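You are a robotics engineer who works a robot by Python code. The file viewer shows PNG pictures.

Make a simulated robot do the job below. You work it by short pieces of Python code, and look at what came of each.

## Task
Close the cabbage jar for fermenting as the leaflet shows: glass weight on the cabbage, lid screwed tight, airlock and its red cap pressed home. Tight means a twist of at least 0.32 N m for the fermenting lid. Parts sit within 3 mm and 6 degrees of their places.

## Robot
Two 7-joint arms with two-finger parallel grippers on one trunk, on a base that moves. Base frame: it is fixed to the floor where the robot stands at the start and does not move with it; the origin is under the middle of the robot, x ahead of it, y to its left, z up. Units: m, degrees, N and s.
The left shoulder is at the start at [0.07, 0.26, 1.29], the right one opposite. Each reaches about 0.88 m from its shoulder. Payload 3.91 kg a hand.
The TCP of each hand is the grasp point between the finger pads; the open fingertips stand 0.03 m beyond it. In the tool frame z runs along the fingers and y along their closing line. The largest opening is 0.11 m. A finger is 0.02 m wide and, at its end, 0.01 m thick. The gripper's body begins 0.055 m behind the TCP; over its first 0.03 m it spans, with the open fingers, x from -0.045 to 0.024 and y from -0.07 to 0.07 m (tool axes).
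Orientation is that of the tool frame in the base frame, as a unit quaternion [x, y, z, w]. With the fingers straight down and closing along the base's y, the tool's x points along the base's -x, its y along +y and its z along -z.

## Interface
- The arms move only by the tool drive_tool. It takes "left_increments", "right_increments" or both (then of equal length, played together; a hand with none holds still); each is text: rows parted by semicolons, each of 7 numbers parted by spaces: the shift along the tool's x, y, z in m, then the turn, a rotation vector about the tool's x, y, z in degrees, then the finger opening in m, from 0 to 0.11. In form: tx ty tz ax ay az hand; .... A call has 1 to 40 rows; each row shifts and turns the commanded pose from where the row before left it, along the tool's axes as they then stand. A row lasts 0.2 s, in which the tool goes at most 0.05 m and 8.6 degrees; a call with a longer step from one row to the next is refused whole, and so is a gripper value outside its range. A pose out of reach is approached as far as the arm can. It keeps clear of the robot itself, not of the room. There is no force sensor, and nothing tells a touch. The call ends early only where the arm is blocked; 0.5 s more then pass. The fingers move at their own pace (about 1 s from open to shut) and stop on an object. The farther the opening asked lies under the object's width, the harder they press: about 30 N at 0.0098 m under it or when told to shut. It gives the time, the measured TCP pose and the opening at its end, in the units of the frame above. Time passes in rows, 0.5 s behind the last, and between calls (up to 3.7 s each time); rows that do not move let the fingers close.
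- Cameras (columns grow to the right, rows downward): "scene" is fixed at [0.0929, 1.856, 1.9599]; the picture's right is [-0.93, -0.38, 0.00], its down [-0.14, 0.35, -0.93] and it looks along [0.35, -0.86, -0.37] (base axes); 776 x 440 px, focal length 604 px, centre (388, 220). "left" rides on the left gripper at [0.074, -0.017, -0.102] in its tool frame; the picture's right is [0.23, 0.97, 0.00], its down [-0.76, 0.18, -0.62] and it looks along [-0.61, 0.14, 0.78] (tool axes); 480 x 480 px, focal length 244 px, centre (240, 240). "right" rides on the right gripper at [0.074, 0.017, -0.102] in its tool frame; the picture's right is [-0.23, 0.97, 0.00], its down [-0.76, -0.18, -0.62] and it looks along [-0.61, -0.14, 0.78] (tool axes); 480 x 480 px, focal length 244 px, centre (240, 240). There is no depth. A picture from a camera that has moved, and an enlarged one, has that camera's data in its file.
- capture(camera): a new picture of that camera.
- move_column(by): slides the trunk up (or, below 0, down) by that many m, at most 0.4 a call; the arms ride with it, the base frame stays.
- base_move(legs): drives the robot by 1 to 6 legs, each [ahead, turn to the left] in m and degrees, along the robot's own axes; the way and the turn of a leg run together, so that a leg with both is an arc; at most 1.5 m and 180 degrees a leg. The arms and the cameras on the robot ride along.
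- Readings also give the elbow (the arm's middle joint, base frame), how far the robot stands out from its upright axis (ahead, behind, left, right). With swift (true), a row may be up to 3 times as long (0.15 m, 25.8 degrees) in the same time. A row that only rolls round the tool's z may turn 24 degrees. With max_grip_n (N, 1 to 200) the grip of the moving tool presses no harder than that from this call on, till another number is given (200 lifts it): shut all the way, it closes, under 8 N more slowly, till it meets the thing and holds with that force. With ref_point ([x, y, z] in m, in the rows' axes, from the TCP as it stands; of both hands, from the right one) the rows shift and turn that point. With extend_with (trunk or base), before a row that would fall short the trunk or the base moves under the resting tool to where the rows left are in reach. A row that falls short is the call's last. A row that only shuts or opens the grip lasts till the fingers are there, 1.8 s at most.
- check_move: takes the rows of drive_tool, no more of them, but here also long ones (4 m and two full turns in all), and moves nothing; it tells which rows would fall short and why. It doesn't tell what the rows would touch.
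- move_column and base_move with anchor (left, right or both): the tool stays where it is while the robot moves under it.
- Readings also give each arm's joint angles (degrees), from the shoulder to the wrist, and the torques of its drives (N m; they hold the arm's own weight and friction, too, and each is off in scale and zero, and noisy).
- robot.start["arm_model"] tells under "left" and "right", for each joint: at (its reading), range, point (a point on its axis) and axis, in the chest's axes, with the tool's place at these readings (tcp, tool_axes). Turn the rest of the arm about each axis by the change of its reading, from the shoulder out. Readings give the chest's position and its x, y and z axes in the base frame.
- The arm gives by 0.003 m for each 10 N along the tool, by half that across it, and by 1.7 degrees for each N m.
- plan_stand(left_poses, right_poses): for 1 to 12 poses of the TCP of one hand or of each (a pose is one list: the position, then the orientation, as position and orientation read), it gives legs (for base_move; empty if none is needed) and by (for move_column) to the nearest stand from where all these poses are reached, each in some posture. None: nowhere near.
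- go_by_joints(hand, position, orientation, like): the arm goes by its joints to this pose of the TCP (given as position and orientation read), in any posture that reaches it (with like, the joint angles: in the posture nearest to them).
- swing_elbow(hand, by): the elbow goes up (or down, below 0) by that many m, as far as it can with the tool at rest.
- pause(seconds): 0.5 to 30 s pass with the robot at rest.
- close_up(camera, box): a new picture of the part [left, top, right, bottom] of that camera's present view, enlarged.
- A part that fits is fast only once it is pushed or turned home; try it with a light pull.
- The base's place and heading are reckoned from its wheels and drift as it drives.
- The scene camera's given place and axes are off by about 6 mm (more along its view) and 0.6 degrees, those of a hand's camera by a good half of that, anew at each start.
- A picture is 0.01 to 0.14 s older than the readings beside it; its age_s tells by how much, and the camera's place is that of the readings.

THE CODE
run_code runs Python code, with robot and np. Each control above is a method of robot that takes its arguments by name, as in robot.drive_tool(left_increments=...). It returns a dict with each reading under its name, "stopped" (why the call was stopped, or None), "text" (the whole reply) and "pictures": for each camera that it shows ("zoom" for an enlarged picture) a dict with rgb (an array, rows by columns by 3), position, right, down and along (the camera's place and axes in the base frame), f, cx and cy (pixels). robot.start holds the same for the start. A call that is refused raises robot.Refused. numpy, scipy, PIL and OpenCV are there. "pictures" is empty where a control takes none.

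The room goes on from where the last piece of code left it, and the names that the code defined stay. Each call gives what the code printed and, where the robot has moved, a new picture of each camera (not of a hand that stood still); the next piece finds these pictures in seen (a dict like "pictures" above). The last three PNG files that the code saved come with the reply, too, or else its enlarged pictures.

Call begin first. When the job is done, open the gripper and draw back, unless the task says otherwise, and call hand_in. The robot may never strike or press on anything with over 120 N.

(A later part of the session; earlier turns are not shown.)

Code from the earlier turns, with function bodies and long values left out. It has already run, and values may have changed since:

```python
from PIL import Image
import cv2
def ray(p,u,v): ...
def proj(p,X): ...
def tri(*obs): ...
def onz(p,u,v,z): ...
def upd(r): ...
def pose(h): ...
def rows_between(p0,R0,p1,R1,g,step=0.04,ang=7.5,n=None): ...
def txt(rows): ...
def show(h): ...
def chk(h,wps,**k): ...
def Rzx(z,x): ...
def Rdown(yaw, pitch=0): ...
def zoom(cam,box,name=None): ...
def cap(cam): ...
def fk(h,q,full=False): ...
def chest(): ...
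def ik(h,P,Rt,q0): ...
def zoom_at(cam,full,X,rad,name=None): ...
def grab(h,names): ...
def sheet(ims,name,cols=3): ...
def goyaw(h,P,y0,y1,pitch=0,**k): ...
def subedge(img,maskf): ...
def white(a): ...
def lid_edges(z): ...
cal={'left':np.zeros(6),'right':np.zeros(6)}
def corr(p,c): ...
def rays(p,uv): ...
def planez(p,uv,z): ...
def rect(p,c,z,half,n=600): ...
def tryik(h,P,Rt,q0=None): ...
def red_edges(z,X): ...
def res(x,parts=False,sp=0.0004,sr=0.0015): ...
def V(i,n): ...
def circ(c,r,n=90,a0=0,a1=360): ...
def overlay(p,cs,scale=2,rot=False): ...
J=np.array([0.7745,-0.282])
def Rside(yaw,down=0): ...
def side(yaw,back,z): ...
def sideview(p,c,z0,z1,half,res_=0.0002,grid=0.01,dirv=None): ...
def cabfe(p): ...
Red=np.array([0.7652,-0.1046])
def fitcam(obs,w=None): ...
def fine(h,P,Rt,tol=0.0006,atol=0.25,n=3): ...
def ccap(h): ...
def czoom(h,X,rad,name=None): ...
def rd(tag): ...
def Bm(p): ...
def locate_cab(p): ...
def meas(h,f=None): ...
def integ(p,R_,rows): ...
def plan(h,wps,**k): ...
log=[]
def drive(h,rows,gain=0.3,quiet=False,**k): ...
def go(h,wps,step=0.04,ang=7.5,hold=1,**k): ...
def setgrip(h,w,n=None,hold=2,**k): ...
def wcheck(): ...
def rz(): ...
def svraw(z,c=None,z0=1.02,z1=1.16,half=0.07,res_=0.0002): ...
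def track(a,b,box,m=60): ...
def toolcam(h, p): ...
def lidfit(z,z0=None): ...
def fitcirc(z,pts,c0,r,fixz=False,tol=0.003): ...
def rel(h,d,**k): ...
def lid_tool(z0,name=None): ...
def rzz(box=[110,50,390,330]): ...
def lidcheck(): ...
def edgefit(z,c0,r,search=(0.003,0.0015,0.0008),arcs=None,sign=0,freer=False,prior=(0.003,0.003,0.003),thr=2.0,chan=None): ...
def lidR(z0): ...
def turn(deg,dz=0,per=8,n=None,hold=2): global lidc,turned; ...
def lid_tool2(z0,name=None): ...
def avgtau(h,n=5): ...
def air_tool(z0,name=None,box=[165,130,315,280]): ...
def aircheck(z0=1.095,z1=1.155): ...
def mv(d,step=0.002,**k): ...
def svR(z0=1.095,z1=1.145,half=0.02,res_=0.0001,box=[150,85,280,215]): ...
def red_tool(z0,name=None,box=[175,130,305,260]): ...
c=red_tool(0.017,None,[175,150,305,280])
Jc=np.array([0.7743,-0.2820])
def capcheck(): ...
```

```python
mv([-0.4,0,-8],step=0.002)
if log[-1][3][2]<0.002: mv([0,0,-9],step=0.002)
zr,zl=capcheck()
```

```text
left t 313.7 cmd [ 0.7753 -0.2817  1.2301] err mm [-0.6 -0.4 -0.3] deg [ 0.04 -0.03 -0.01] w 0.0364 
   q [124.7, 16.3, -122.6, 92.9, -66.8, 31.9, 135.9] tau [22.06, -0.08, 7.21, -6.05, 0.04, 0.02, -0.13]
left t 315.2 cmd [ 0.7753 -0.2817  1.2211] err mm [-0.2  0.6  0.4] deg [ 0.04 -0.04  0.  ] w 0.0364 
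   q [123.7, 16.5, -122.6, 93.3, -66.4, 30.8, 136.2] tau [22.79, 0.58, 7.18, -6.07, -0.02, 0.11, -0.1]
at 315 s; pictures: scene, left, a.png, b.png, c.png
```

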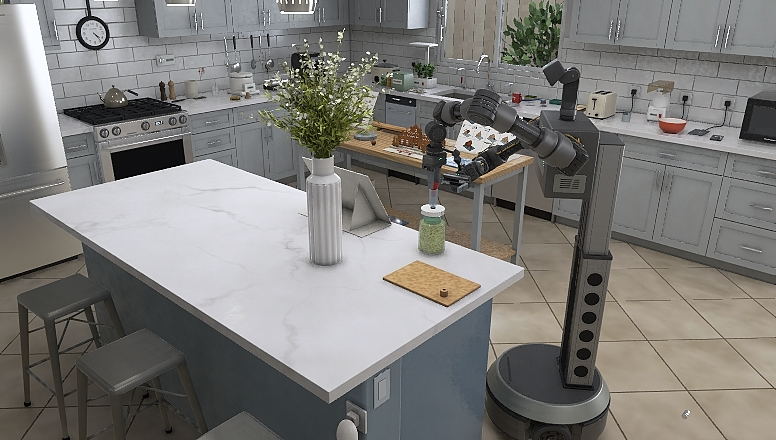

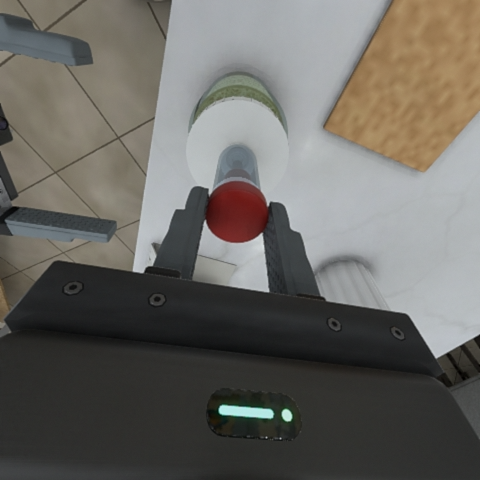

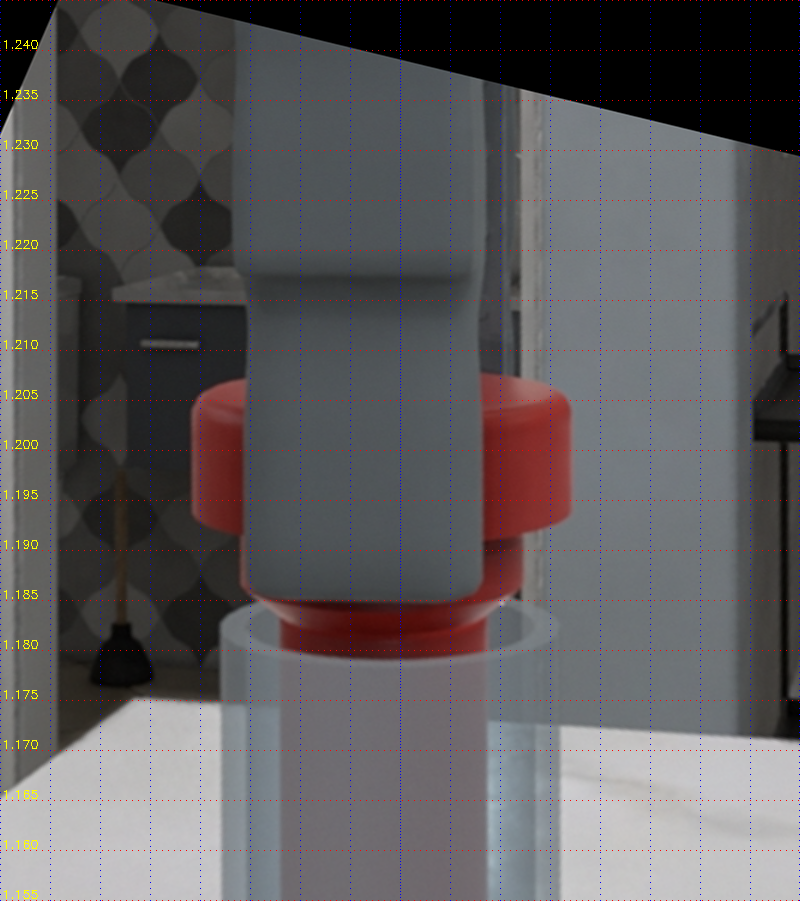

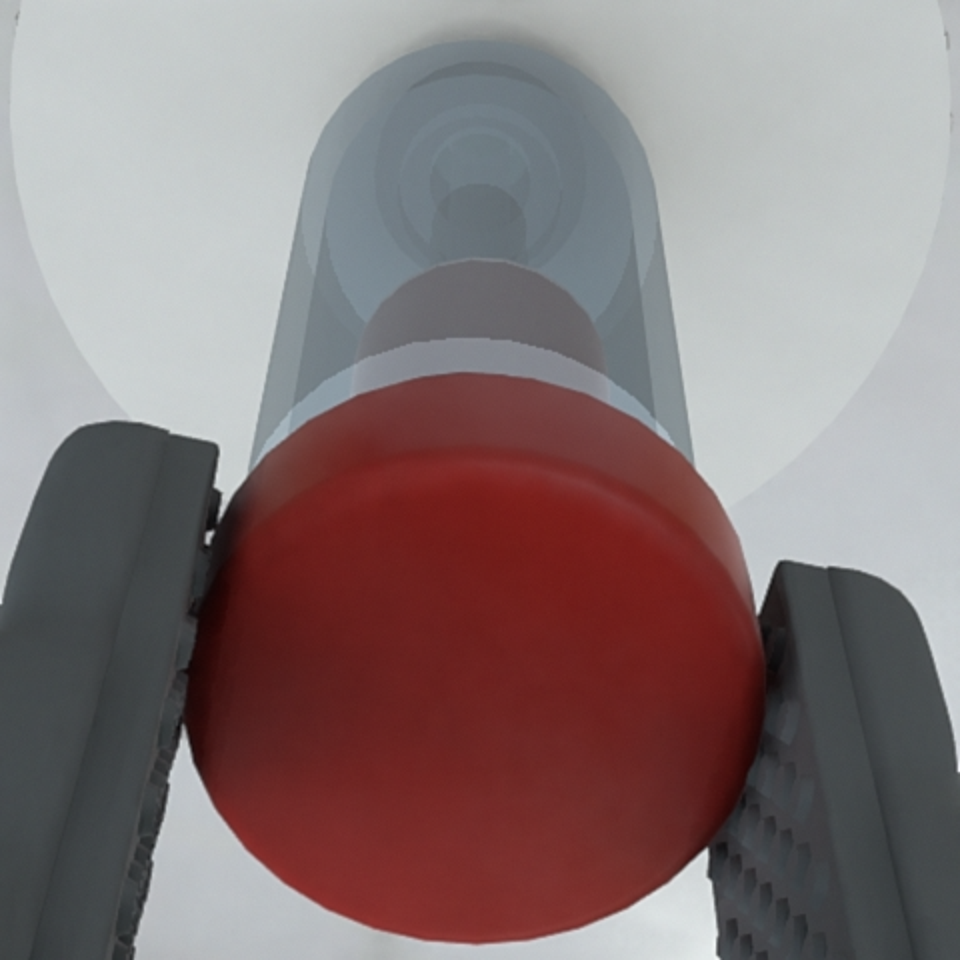

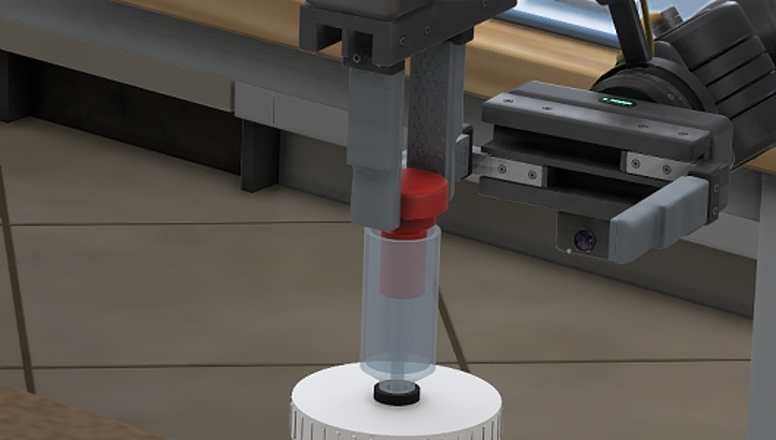

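```python
def svC(): return sideview(corr(zoom('right',[190,75,280,165]),cal['right']),J,1.165,1.21,0.025,0.0001,grid=0.005)[0]
ims=[]
for i in range(6):
    mv([0.4,-0.3,-2] if i==0 else [0,0,-2],step=0.001);ims.append(svC())
    if log[-1][3][2]>0.004: break
sheet(ims,'a.png',3)
```

```text
left t 316.3 cmd [ 0.7757 -0.282   1.2191] err mm [-0.4  0.8  0.4] deg [ 0.05 -0.03 -0.02] w 0.0364 
   q [123.5, 16.5, -122.6, 93.2, -66.3, 30.6, 136.2] tau [22.36, -0.1, 7.4, -5.43, -0.03, 0.06, -0.11]
left t 317.4 cmd [ 0.7757 -0.282   1.2171] err mm [-0.1 -1.5 -0.3] deg [ 0.08 -0.03 -0.02] w 0.0364 
   q [123.2, 16.4, -122.5, 93.3, -66.2, 30.3, 136.4] tau [22.55, 0.12, 7.38, -5.1, 0.05, 0.06, -0.15]
left t 318.5 cmd [ 0.7757 -0.282   1.2151] err mm [-0.2  0.1  1.1] deg [ 0.08 -0.05 -0.05] w 0.0364 
   q [123.1, 16.5, -122.5, 93.4, -66.2, 30.1, 136.4] tau [22.34, 0.48, 7.02, -5.7, -0.03, 0.02, -0.15]
left t 319.6 cmd [ 0.7757 -0.282   1.2131] err mm [0.2 0.3 0.6] deg [ 0.05 -0.02 -0.08] w 0.0364 
   q [122.8, 16.5, -122.6, 93.4, -66.1, 29.9, 136.4] tau [22.63, 0.31, 7.49, -5.72, -0.06, 0.02, -0.15]
left t 320.7 cmd [ 0.7757 -0.282   1.2111] err mm [-0.   0.   0.3] deg [ 0.05 -0.03 -0.07] w 0.0364 
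   q [122.5, 16.5, -122.6, 93.4, -66.0, 29.6, 136.4] tau [22.72, 0.05, 7.31, -5.65, 0.01, -0.08, -0.13]
left t 321.8 cmd [ 0.7757 -0.282   1.2091] err mm [-0.9  0.9  0.4] deg [ 0.03 -0.06  0.  ] w 0.0364 
   q [122.4, 16.6, -122.5, 93.7, -65.9, 29.3, 136.7] tau [21.62, 0.37, 6.68, -4.87, -0.01, 0.29, -0.11]
at 322 s; pictures: scene, left, a.png
```

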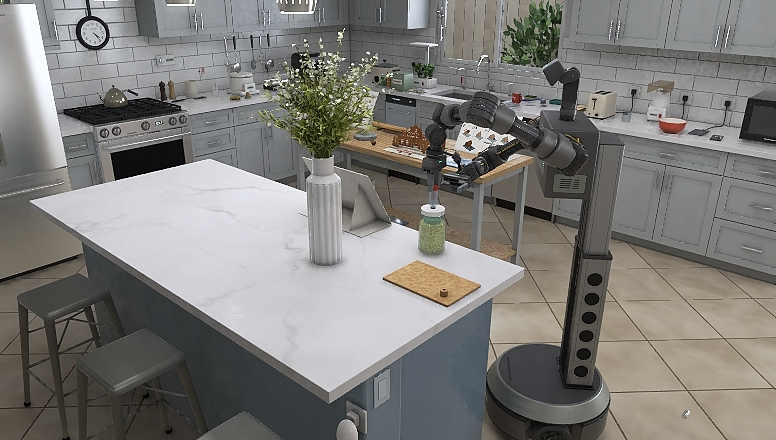

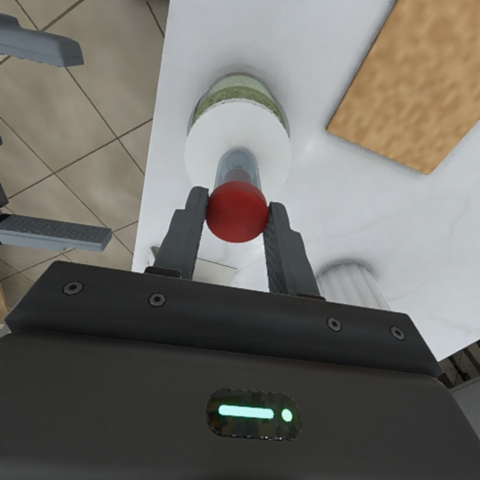

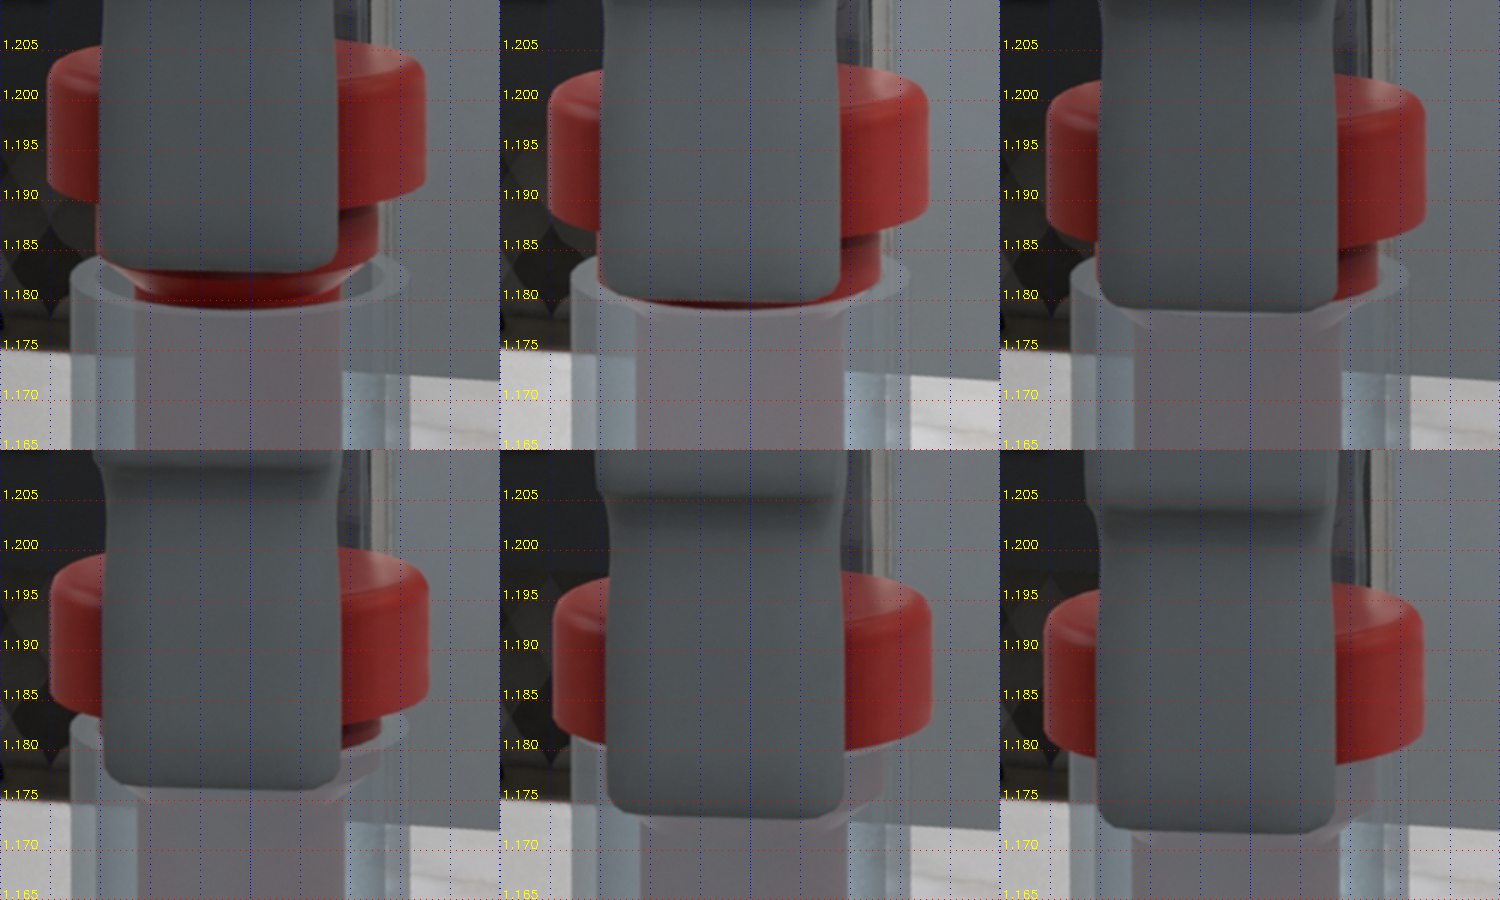

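```python
setgrip('left',0.0,30)
ims=[]
for i in range(3):
    mv([0,0,-2],step=0.001);ims.append(svC())
red_tool(0.0175,None,[175,150,305,280])
upd(robot.pause(seconds=1))
mv([0,0,6.3],step=0.002);ims.append(svC())
mv([0,0,0.8],step=0.002);ims.append(svC())
mv([0,0,0.7],step=0.002);ims.append(svC())
print(avgtau('left',2)[0])
sheet(ims,'a.png',3)
```

```text
left t 322.5 cmd [ 0.7757 -0.282   1.2091] err mm [-0.8  1.   0.4] deg [ 0.03 -0.05 -0.06] w 0.0364 
   q [122.4, 16.6, -122.5, 93.6, -66.0, 29.4, 136.7] tau [22.21, 0.05, 6.85, -5.39, -0.05, 0.08, -0.09]
left t 323.7 cmd [ 0.7757 -0.282   1.2071] err mm [-0.9  1.   2.4] deg [ 0.11 -0.07  0.01] w 0.0364 
   q [122.3, 16.6, -122.5, 93.6, -66.0, 29.3, 136.6] tau [20.21, -0.45, 6.35, -4.32, 0.09, 0.13, -0.13]
left t 324.8 cmd [ 0.7757 -0.282   1.2051] err mm [-1.   0.8  4.3] deg [ 0.12 -0.17  0.01] w 0.0364 
   q [122.3, 16.6, -122.4, 93.5, -66.0, 29.2, 136.6] tau [17.79, -0.71, 5.81, -4.08, 0.21, 0.29, -0.06]
left t 325.9 cmd [ 0.7757 -0.282   1.2031] err mm [-1.1  0.9  6.3] deg [ 0.25 -0.14  0.08] w 0.0364 
   q [122.2, 16.5, -122.4, 93.5, -66.0, 29.2, 136.6] tau [15.71, -0.98, 4.73, -3.12, 0.38, 0.33, -0.08]
cap top in tool mm [-0.03 -0.13 17.93] 99
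left t 328.2 cmd [ 0.7757 -0.282   1.2094] err mm [-0.6  1.2  0.2] deg [ 0.16 -0.02  0.07] w 0.0364 
   q [122.3, 16.6, -122.3, 93.5, -66.2, 29.3, 136.6] tau [21.65, 0.32, 7.0, -5.55, 0.02, 0.12, -0.18]
left t 328.9 cmd [ 0.7757 -0.282   1.2102] err mm [-0.6  1.2 -0.6] deg [ 0.15 -0.02  0.07] w 0.0364 
   q [122.3, 16.6, -122.3, 93.5, -66.2, 29.3, 136.6] tau [22.28, -0.01, 7.23, -5.38, 0.01, 0.14, -0.08]
left t 329.6 cmd [ 0.7757 -0.282   1.2109] err mm [-0.6  1.2 -1.2] deg [ 0.15 -0.1   0.07] w 0.0364 
   q [122.3, 16.7, -122.2, 93.7, -66.2, 29.2, 136.7] tau [22.82, 0.26, 7.61, -5.48, -0.08, 0.34, -0.07]
[23.405 -0.335  7.955 -5.395 -0.065  0.335 -0.145]
at 331 s; pictures: scene, a.png
```

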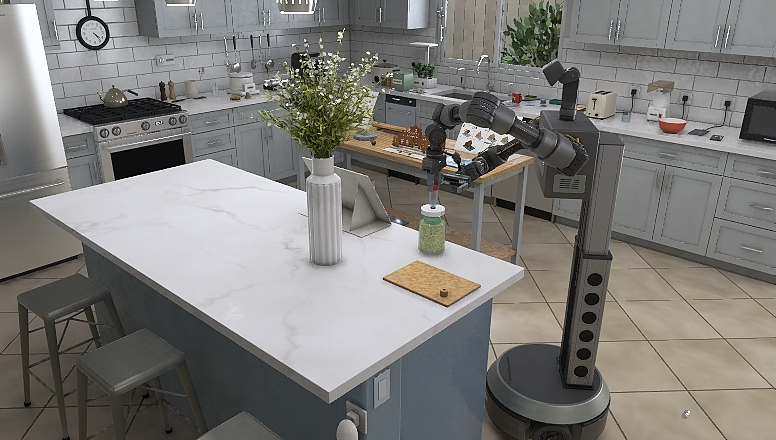

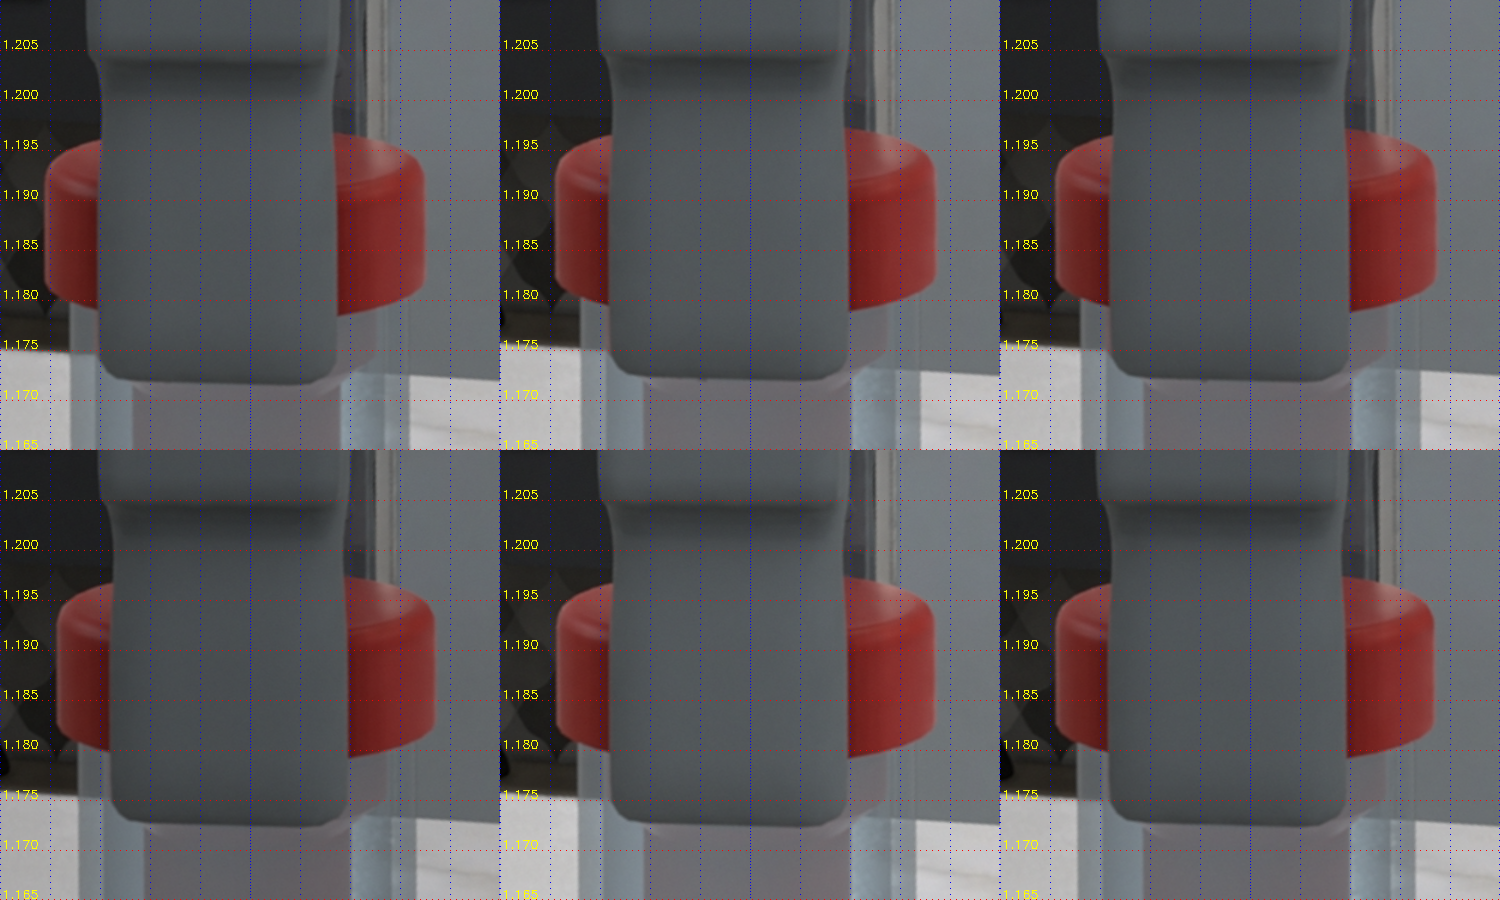

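```python
a=svC();mv([0,0,0.7],step=0.002);b=svC();print(avgtau('left',2)[0])
mv([0,0,-6],step=0.0015);c_=svC()
mv([-0.4,0.5,3.3],step=0.0015)
setgrip('left',0.065)
d=svC()
mv([0,0,25],step=0.005);mv([0,0,50],step=0.015)
e_=svC();sheet([a,b,c_,d,e_],'a.png',3)
z=czoom('right',[*J,1.15],0.085);Image.fromarray(sideview(z,J,1.07,1.21,0.06,0.00015)[0]).save('b.png')
z=czoom('left',[*J,1.17],0.06)
cc=edgefit(z,[*J,1.194],0.0187,search=(0.003,0.001,0.0005),arcs=[(-100,80)],prior=(0.003,0.003,0.0005),chan=lambda a:a[...,0]-a[...,1],sign=-1);cl=edgefit(z,[*J,1.1034],0.0468,thr=1.0,prior=(0.002,0.002,0.0005));print(cc,cl)
Image.fromarray(overlay(z,[circ(cc[0],0.0187,40),circ(cl[0],0.0468)])).save('c.png')
```

```text
left t 331.3 cmd [ 0.7757 -0.282   1.2116] err mm [-0.5  1.1 -1.9] deg [ 0.08 -0.08  0.01] w 0.0364 
   q [122.4, 16.7, -122.2, 93.8, -66.2, 29.2, 136.7] tau [24.43, 0.35, 8.42, -5.96, -0.09, 0.21, -0.18]
[24.69  -0.155  8.225 -5.935 -0.085  0.305 -0.125]
left t 333.8 cmd [ 0.7757 -0.282   1.2056] err mm [-0.6  1.   4. ] deg [ 0.17 -0.18  0.02] w 0.0364 
   q [122.1, 16.6, -122.2, 93.4, -66.3, 29.2, 136.5] tau [18.69, -0.81, 5.78, -3.94, 0.21, 0.2, -0.14]
left t 334.9 cmd [ 0.7753 -0.2815  1.2089] err mm [0.  0.9 0.8] deg [ 0.2  -0.19  0.04] w 0.0364 
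   q [122.2, 16.8, -122.1, 93.8, -66.3, 29.0, 136.6] tau [20.38, 0.31, 6.2, -4.23, -0.33, 0.38, -0.11]
left t 336.1 cmd [ 0.7753 -0.2815  1.2089] err mm [0.6 0.2 0.6] deg [ 0.15 -0.14  0.04] w 0.0645 
   q [122.2, 16.8, -122.1, 93.7, -66.3, 29.0, 136.6] tau [23.05, -0.15, 7.0, -5.73, -0.04, 0.01, -0.1]
left t 337.6 cmd [ 0.7753 -0.2815  1.2339] err mm [-0.3  0.4 -1.6] deg [ 0.11 -0.2   0.05] w 0.0645 
   q [125.1, 16.3, -122.5, 92.8, -66.9, 32.2, 135.8] tau [21.52, -0.34, 7.08, -5.71, -0.03, 0.03, -0.1]
left t 338.9 cmd [ 0.7753 -0.2815  1.2839] err mm [-0.2  0.7  0.2] deg [ 0.11 -0.19  0.07] w 0.0645 
   q [129.6, 15.3, -121.9, 89.2, -70.9, 38.0, 131.9] tau [21.54, 0.0, 6.66, -6.15, -0.04, -0.01, -0.01]
(array([ 0.7748, -0.2823,  1.1941]), 0.0187, 90) (array([ 0.7744, -0.2824,  1.1048]), 0.0468, 130)
at 339 s; pictures: scene, right, left, a.png, b.png, c.png
```

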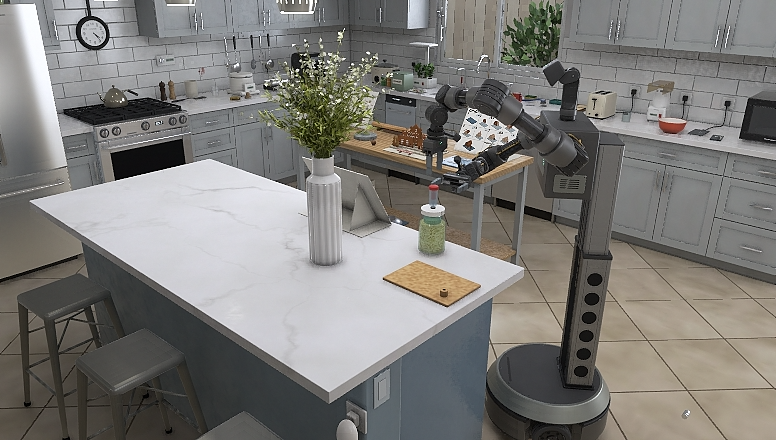

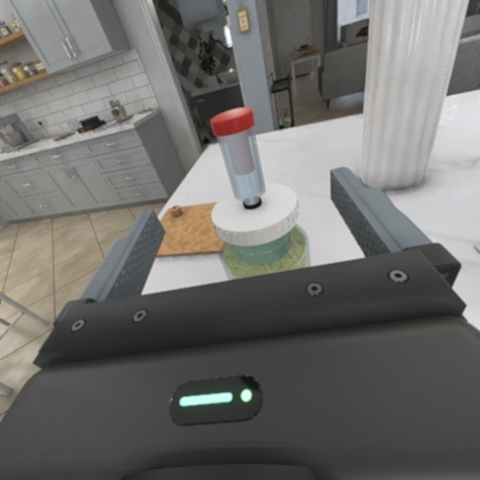

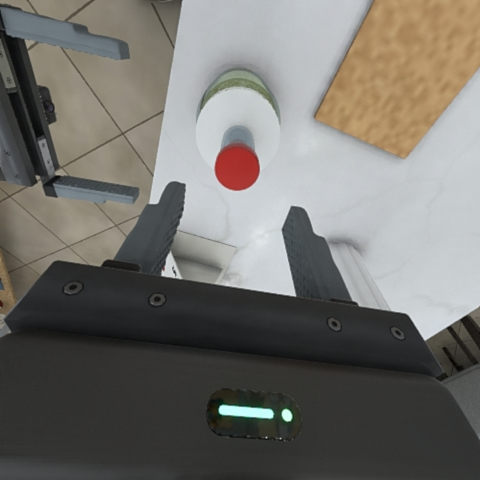

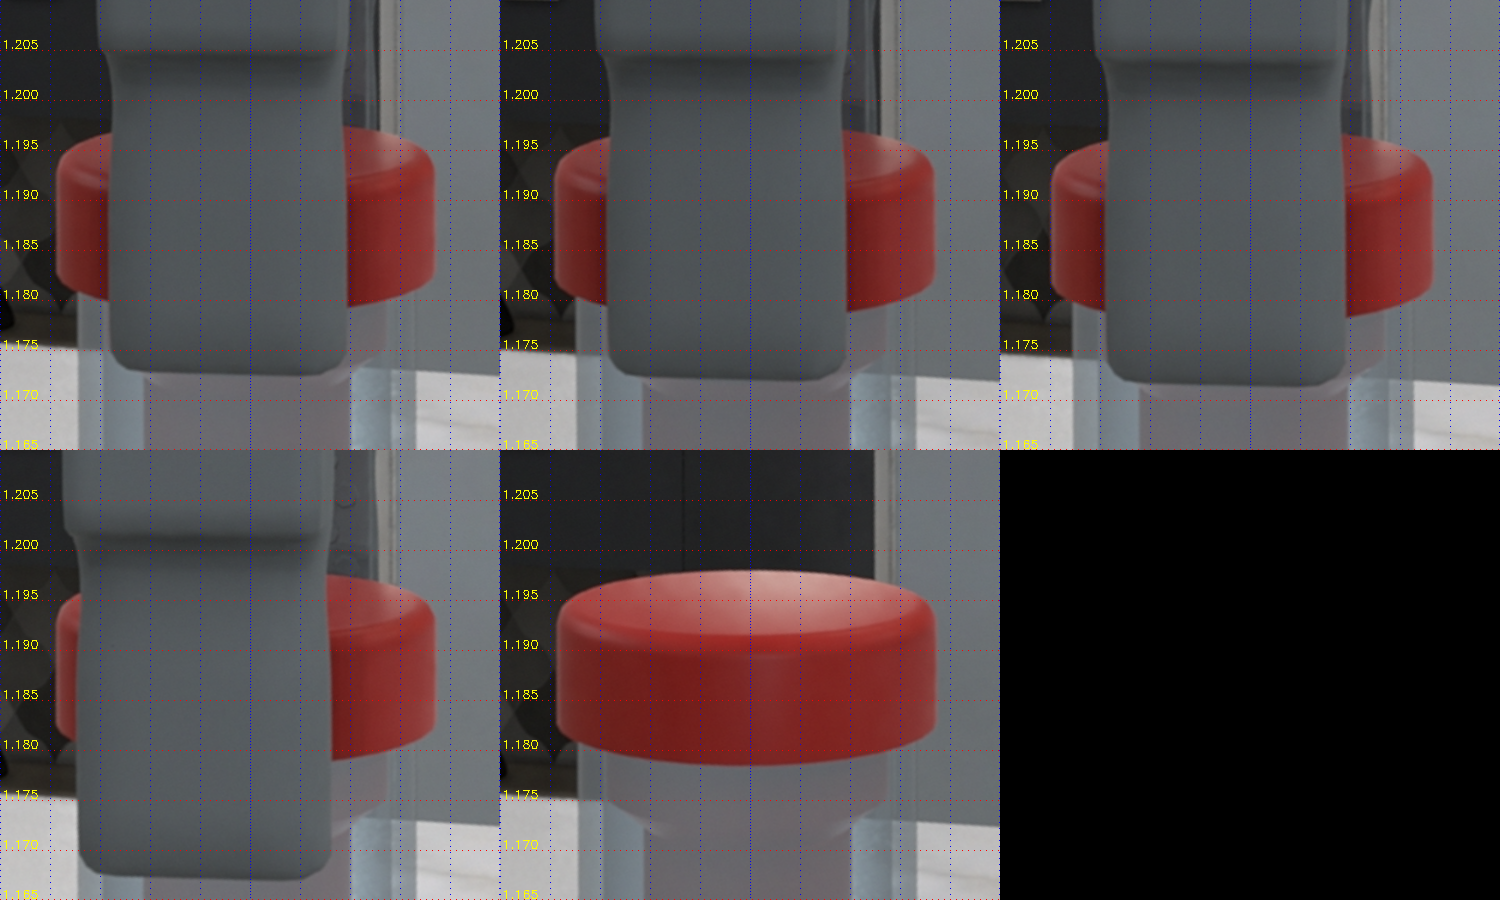

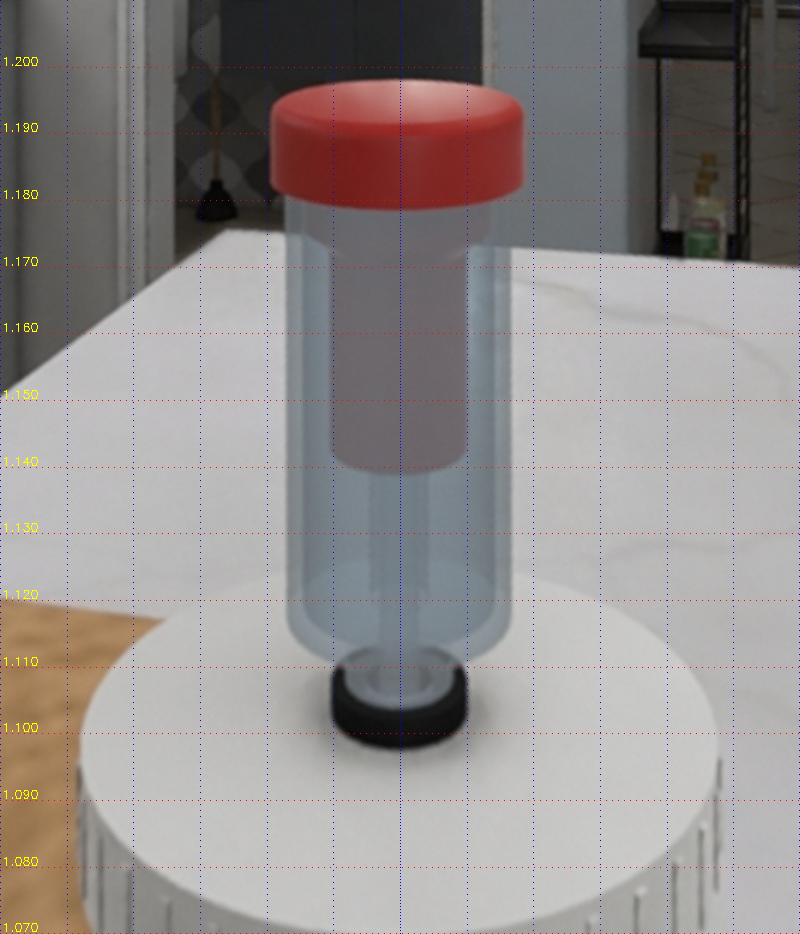

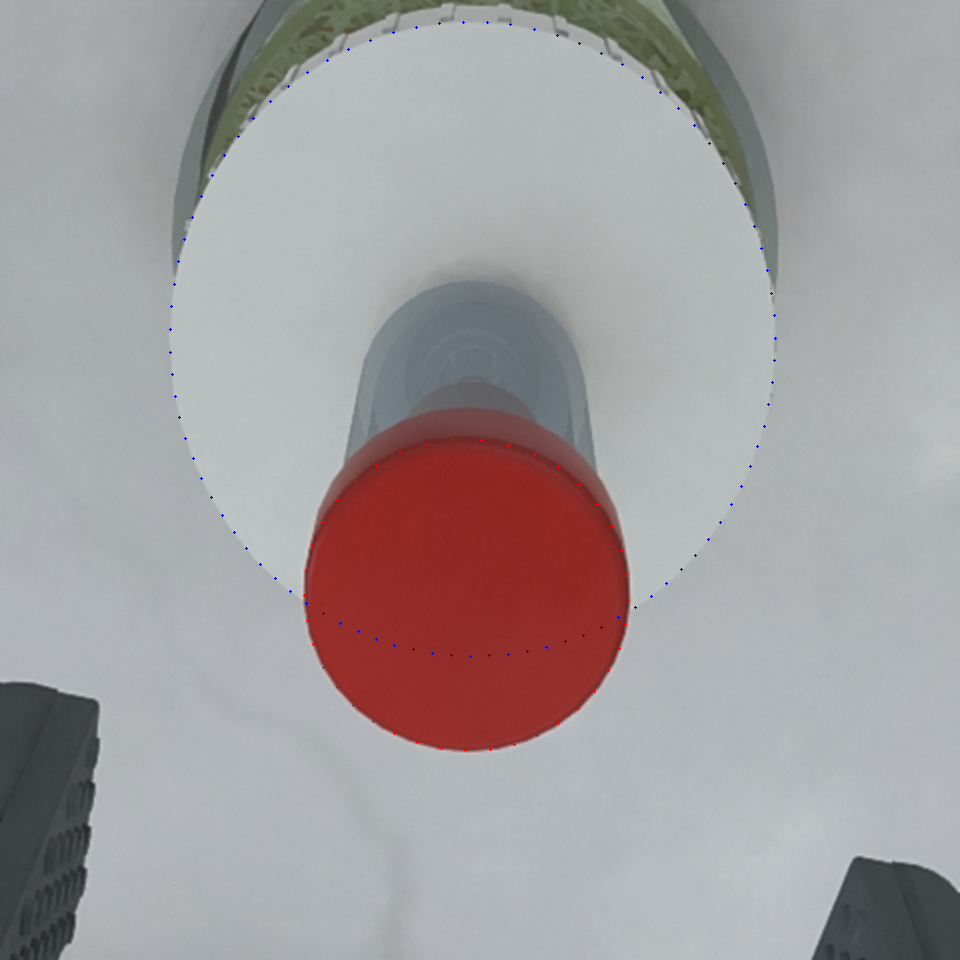

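```python
go('left',[([0.73,-0.17,1.29],Rdown(-12),0.11)],step=0.025)
go('right',[(side(80,0.21,1.12),Rside(80)),(side(80,0.23,1.07),Rside(80))],step=0.02,hold=2)
upd(robot.pause(seconds=3))
z=czoom('right',[*J,1.07],0.075);Image.fromarray(sideview(z,J,1.01,1.12,0.065,0.00015)[0]).save('a.png')
zoom('scene',[385,175,480,265],'b.png')
a=robot.start['pictures']['scene']['rgb'];b=cap('scene')['rgb']
sheet([cv2.resize(i[130:330,270:540],None,fx=3,fy=3,interpolation=cv2.INTER_CUBIC) for i in (a,b)],'c.png',2)
```

```text
left t 340.5 cmd [ 0.73 -0.17  1.29] err mm [ 1.  -0.5 -1.5] deg [ 0.11 -0.19 -0.01] w 0.1099 
   q [134.7, 28.2, -129.7, 94.6, -71.9, 36.8, 120.9] tau [20.38, -3.73, 7.22, -6.2, -0.11, 0.05, -0.07]
right t 342.9 cmd [ 0.7346 -0.5085  1.07  ] err mm [-0.5 -1.4  0.3] deg [-0.05  0.22 -0.05] w 0.1098 
   q [34.8, 42.0, -75.8, 117.1, 8.1, -2.2, -136.2] tau [13.69, 4.92, 6.5, 6.0, 1.36, 1.02, -0.01]
at 346 s; pictures: scene, right, left, a.png, b.png, c.png
```

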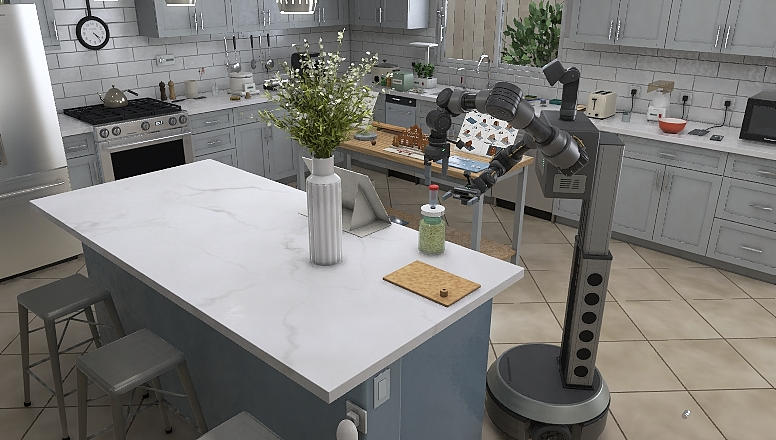

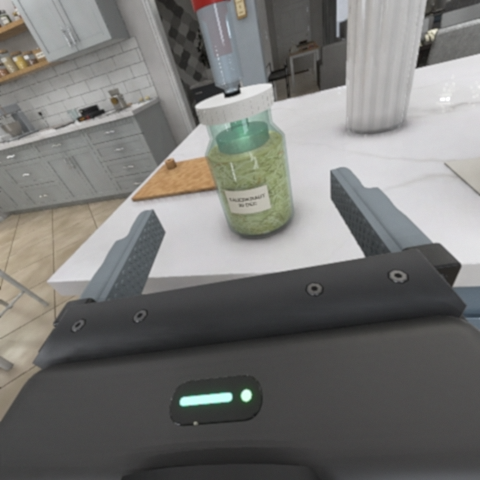

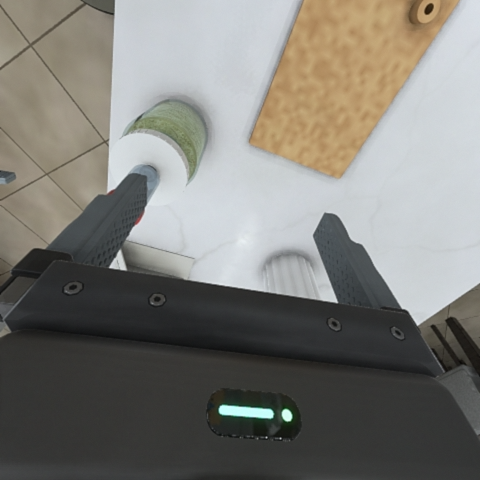

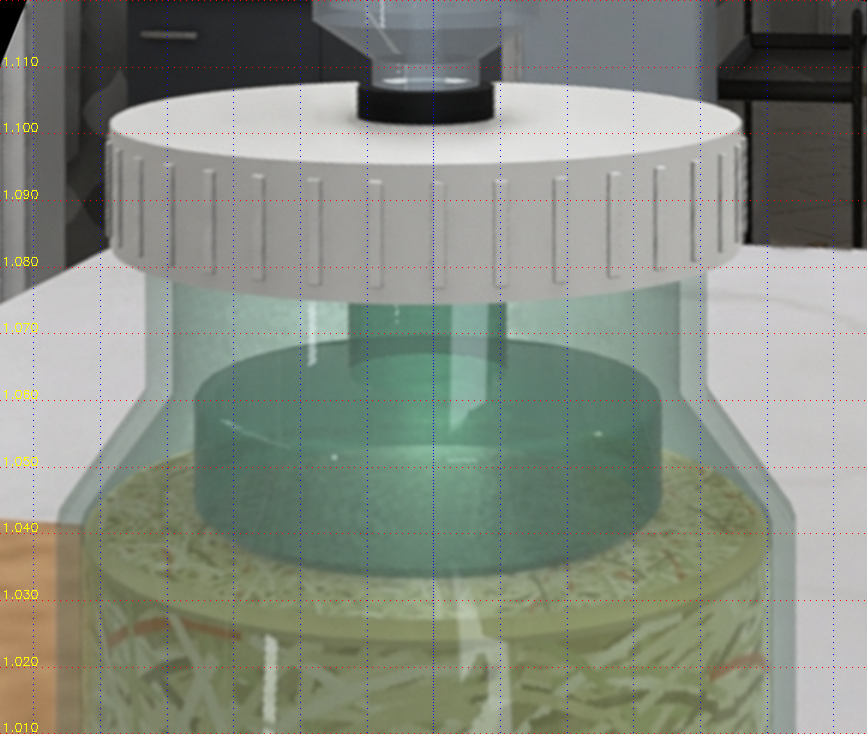

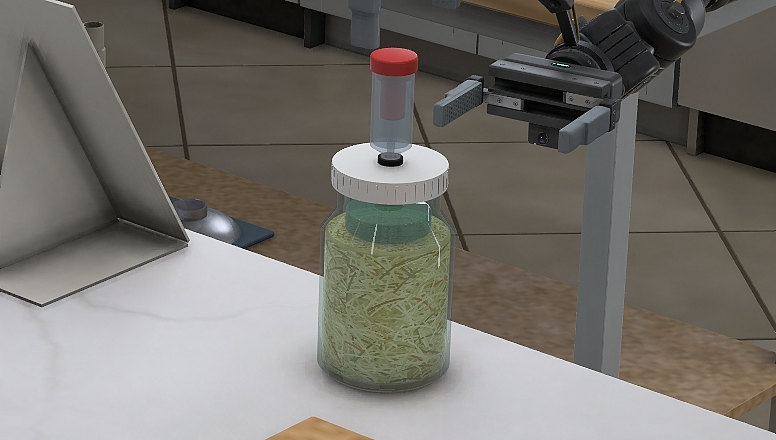

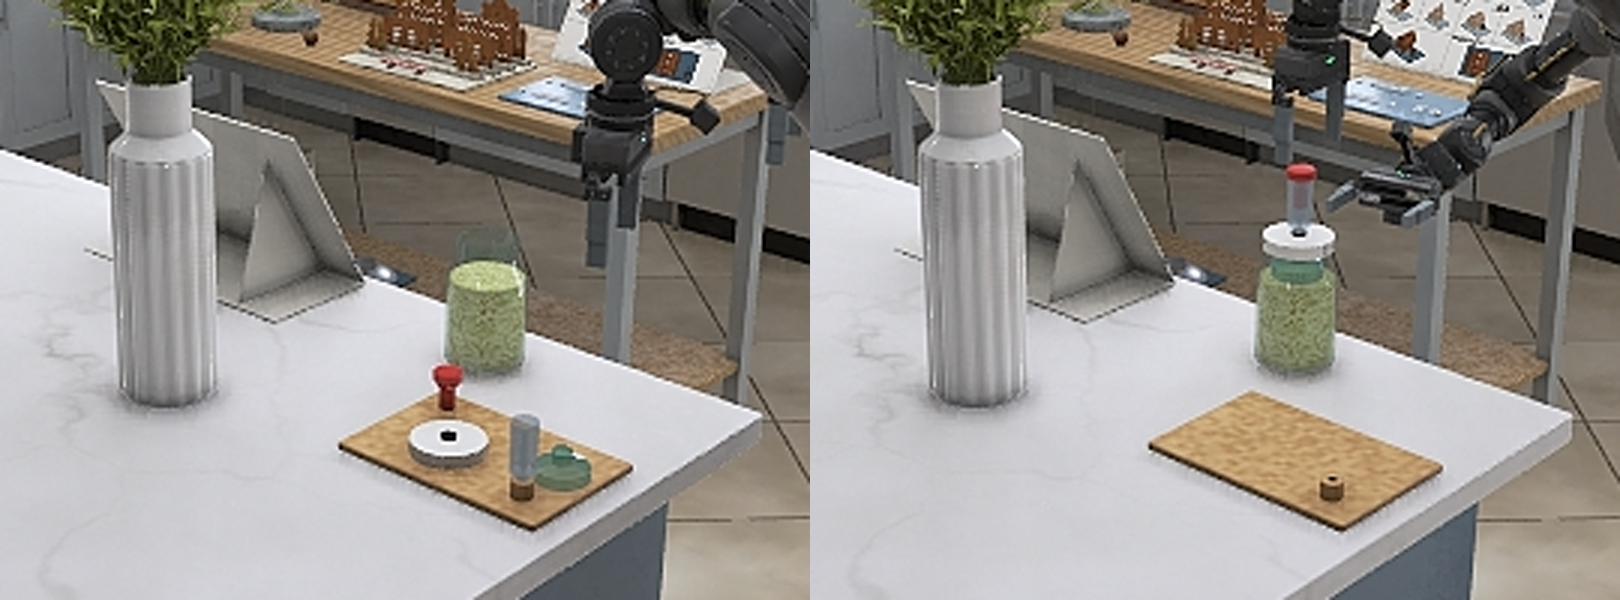

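```python
go('left',[([0.69,-0.09,1.27],Rdown(-12))],step=0.025)
upd(robot.move_column(by=0.05));show('left');show('right')
zoom('scene',[385,165,490,265],'a.png')
```

```text
left t 347.2 cmd [ 0.69 -0.09  1.27] err mm [-0.3 -1.7 -1.8] deg [ 0.2  -0.21 -0.09] w 0.1099 
   q [137.0, 37.9, -135.9, 96.9, -72.8, 33.2, 111.6] tau [18.56, -6.49, 7.7, -6.27, -0.1, 0.0, -0.07]
left t 348.5 p [ 0.6908 -0.0913  1.3176] x [-0.9779  0.2089 -0.0036] z [ 0.0044  0.0036 -1.    ] w 0.1099 
   q [136.9, 37.9, -135.9, 97.0, -72.6, 33.1, 111.8] tau [19.12, -6.61, 6.87, -6.11, -0.07, 0.12, -0.17] elbow [0.4447, -0.0567, 1.6127]
right t 348.5 p [ 0.7349 -0.5091  1.12  ] x [0.0022 0.0018 1.    ] z [ 0.1753  0.9845 -0.0022] w 0.1098 
   q [35.3, 42.1, -76.8, 117.2, 8.8, -2.3, -136.1] tau [13.84, 4.76, 6.4, 6.48, 1.3, 0.93, 0.0] elbow [0.6608, -1.003, 1.1594]
at 348 s; pictures: scene, right, left, a.png
```

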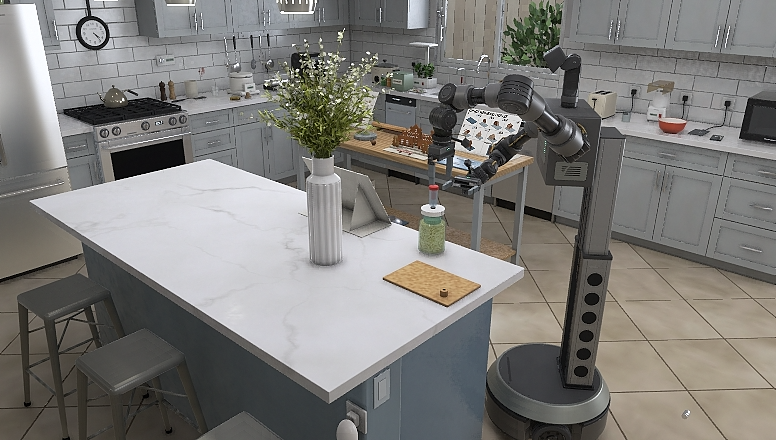

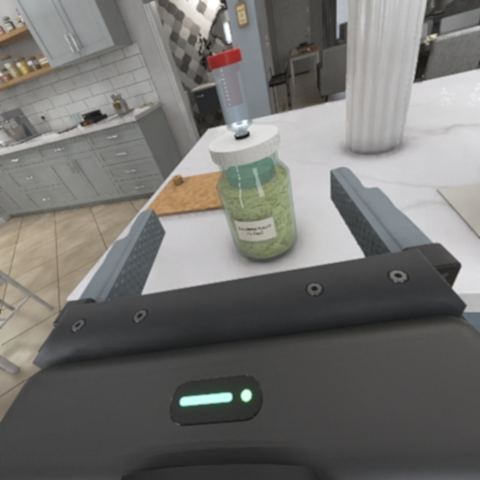

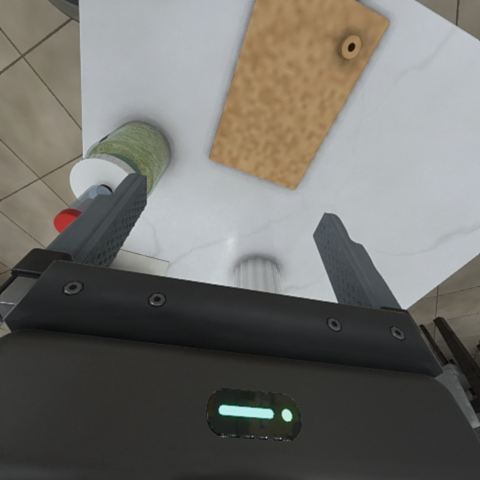

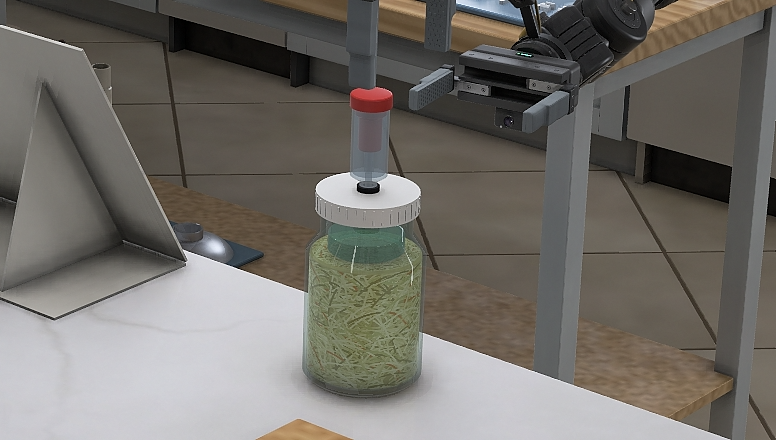

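Request:
hand_in()

```text
Handed in.
```

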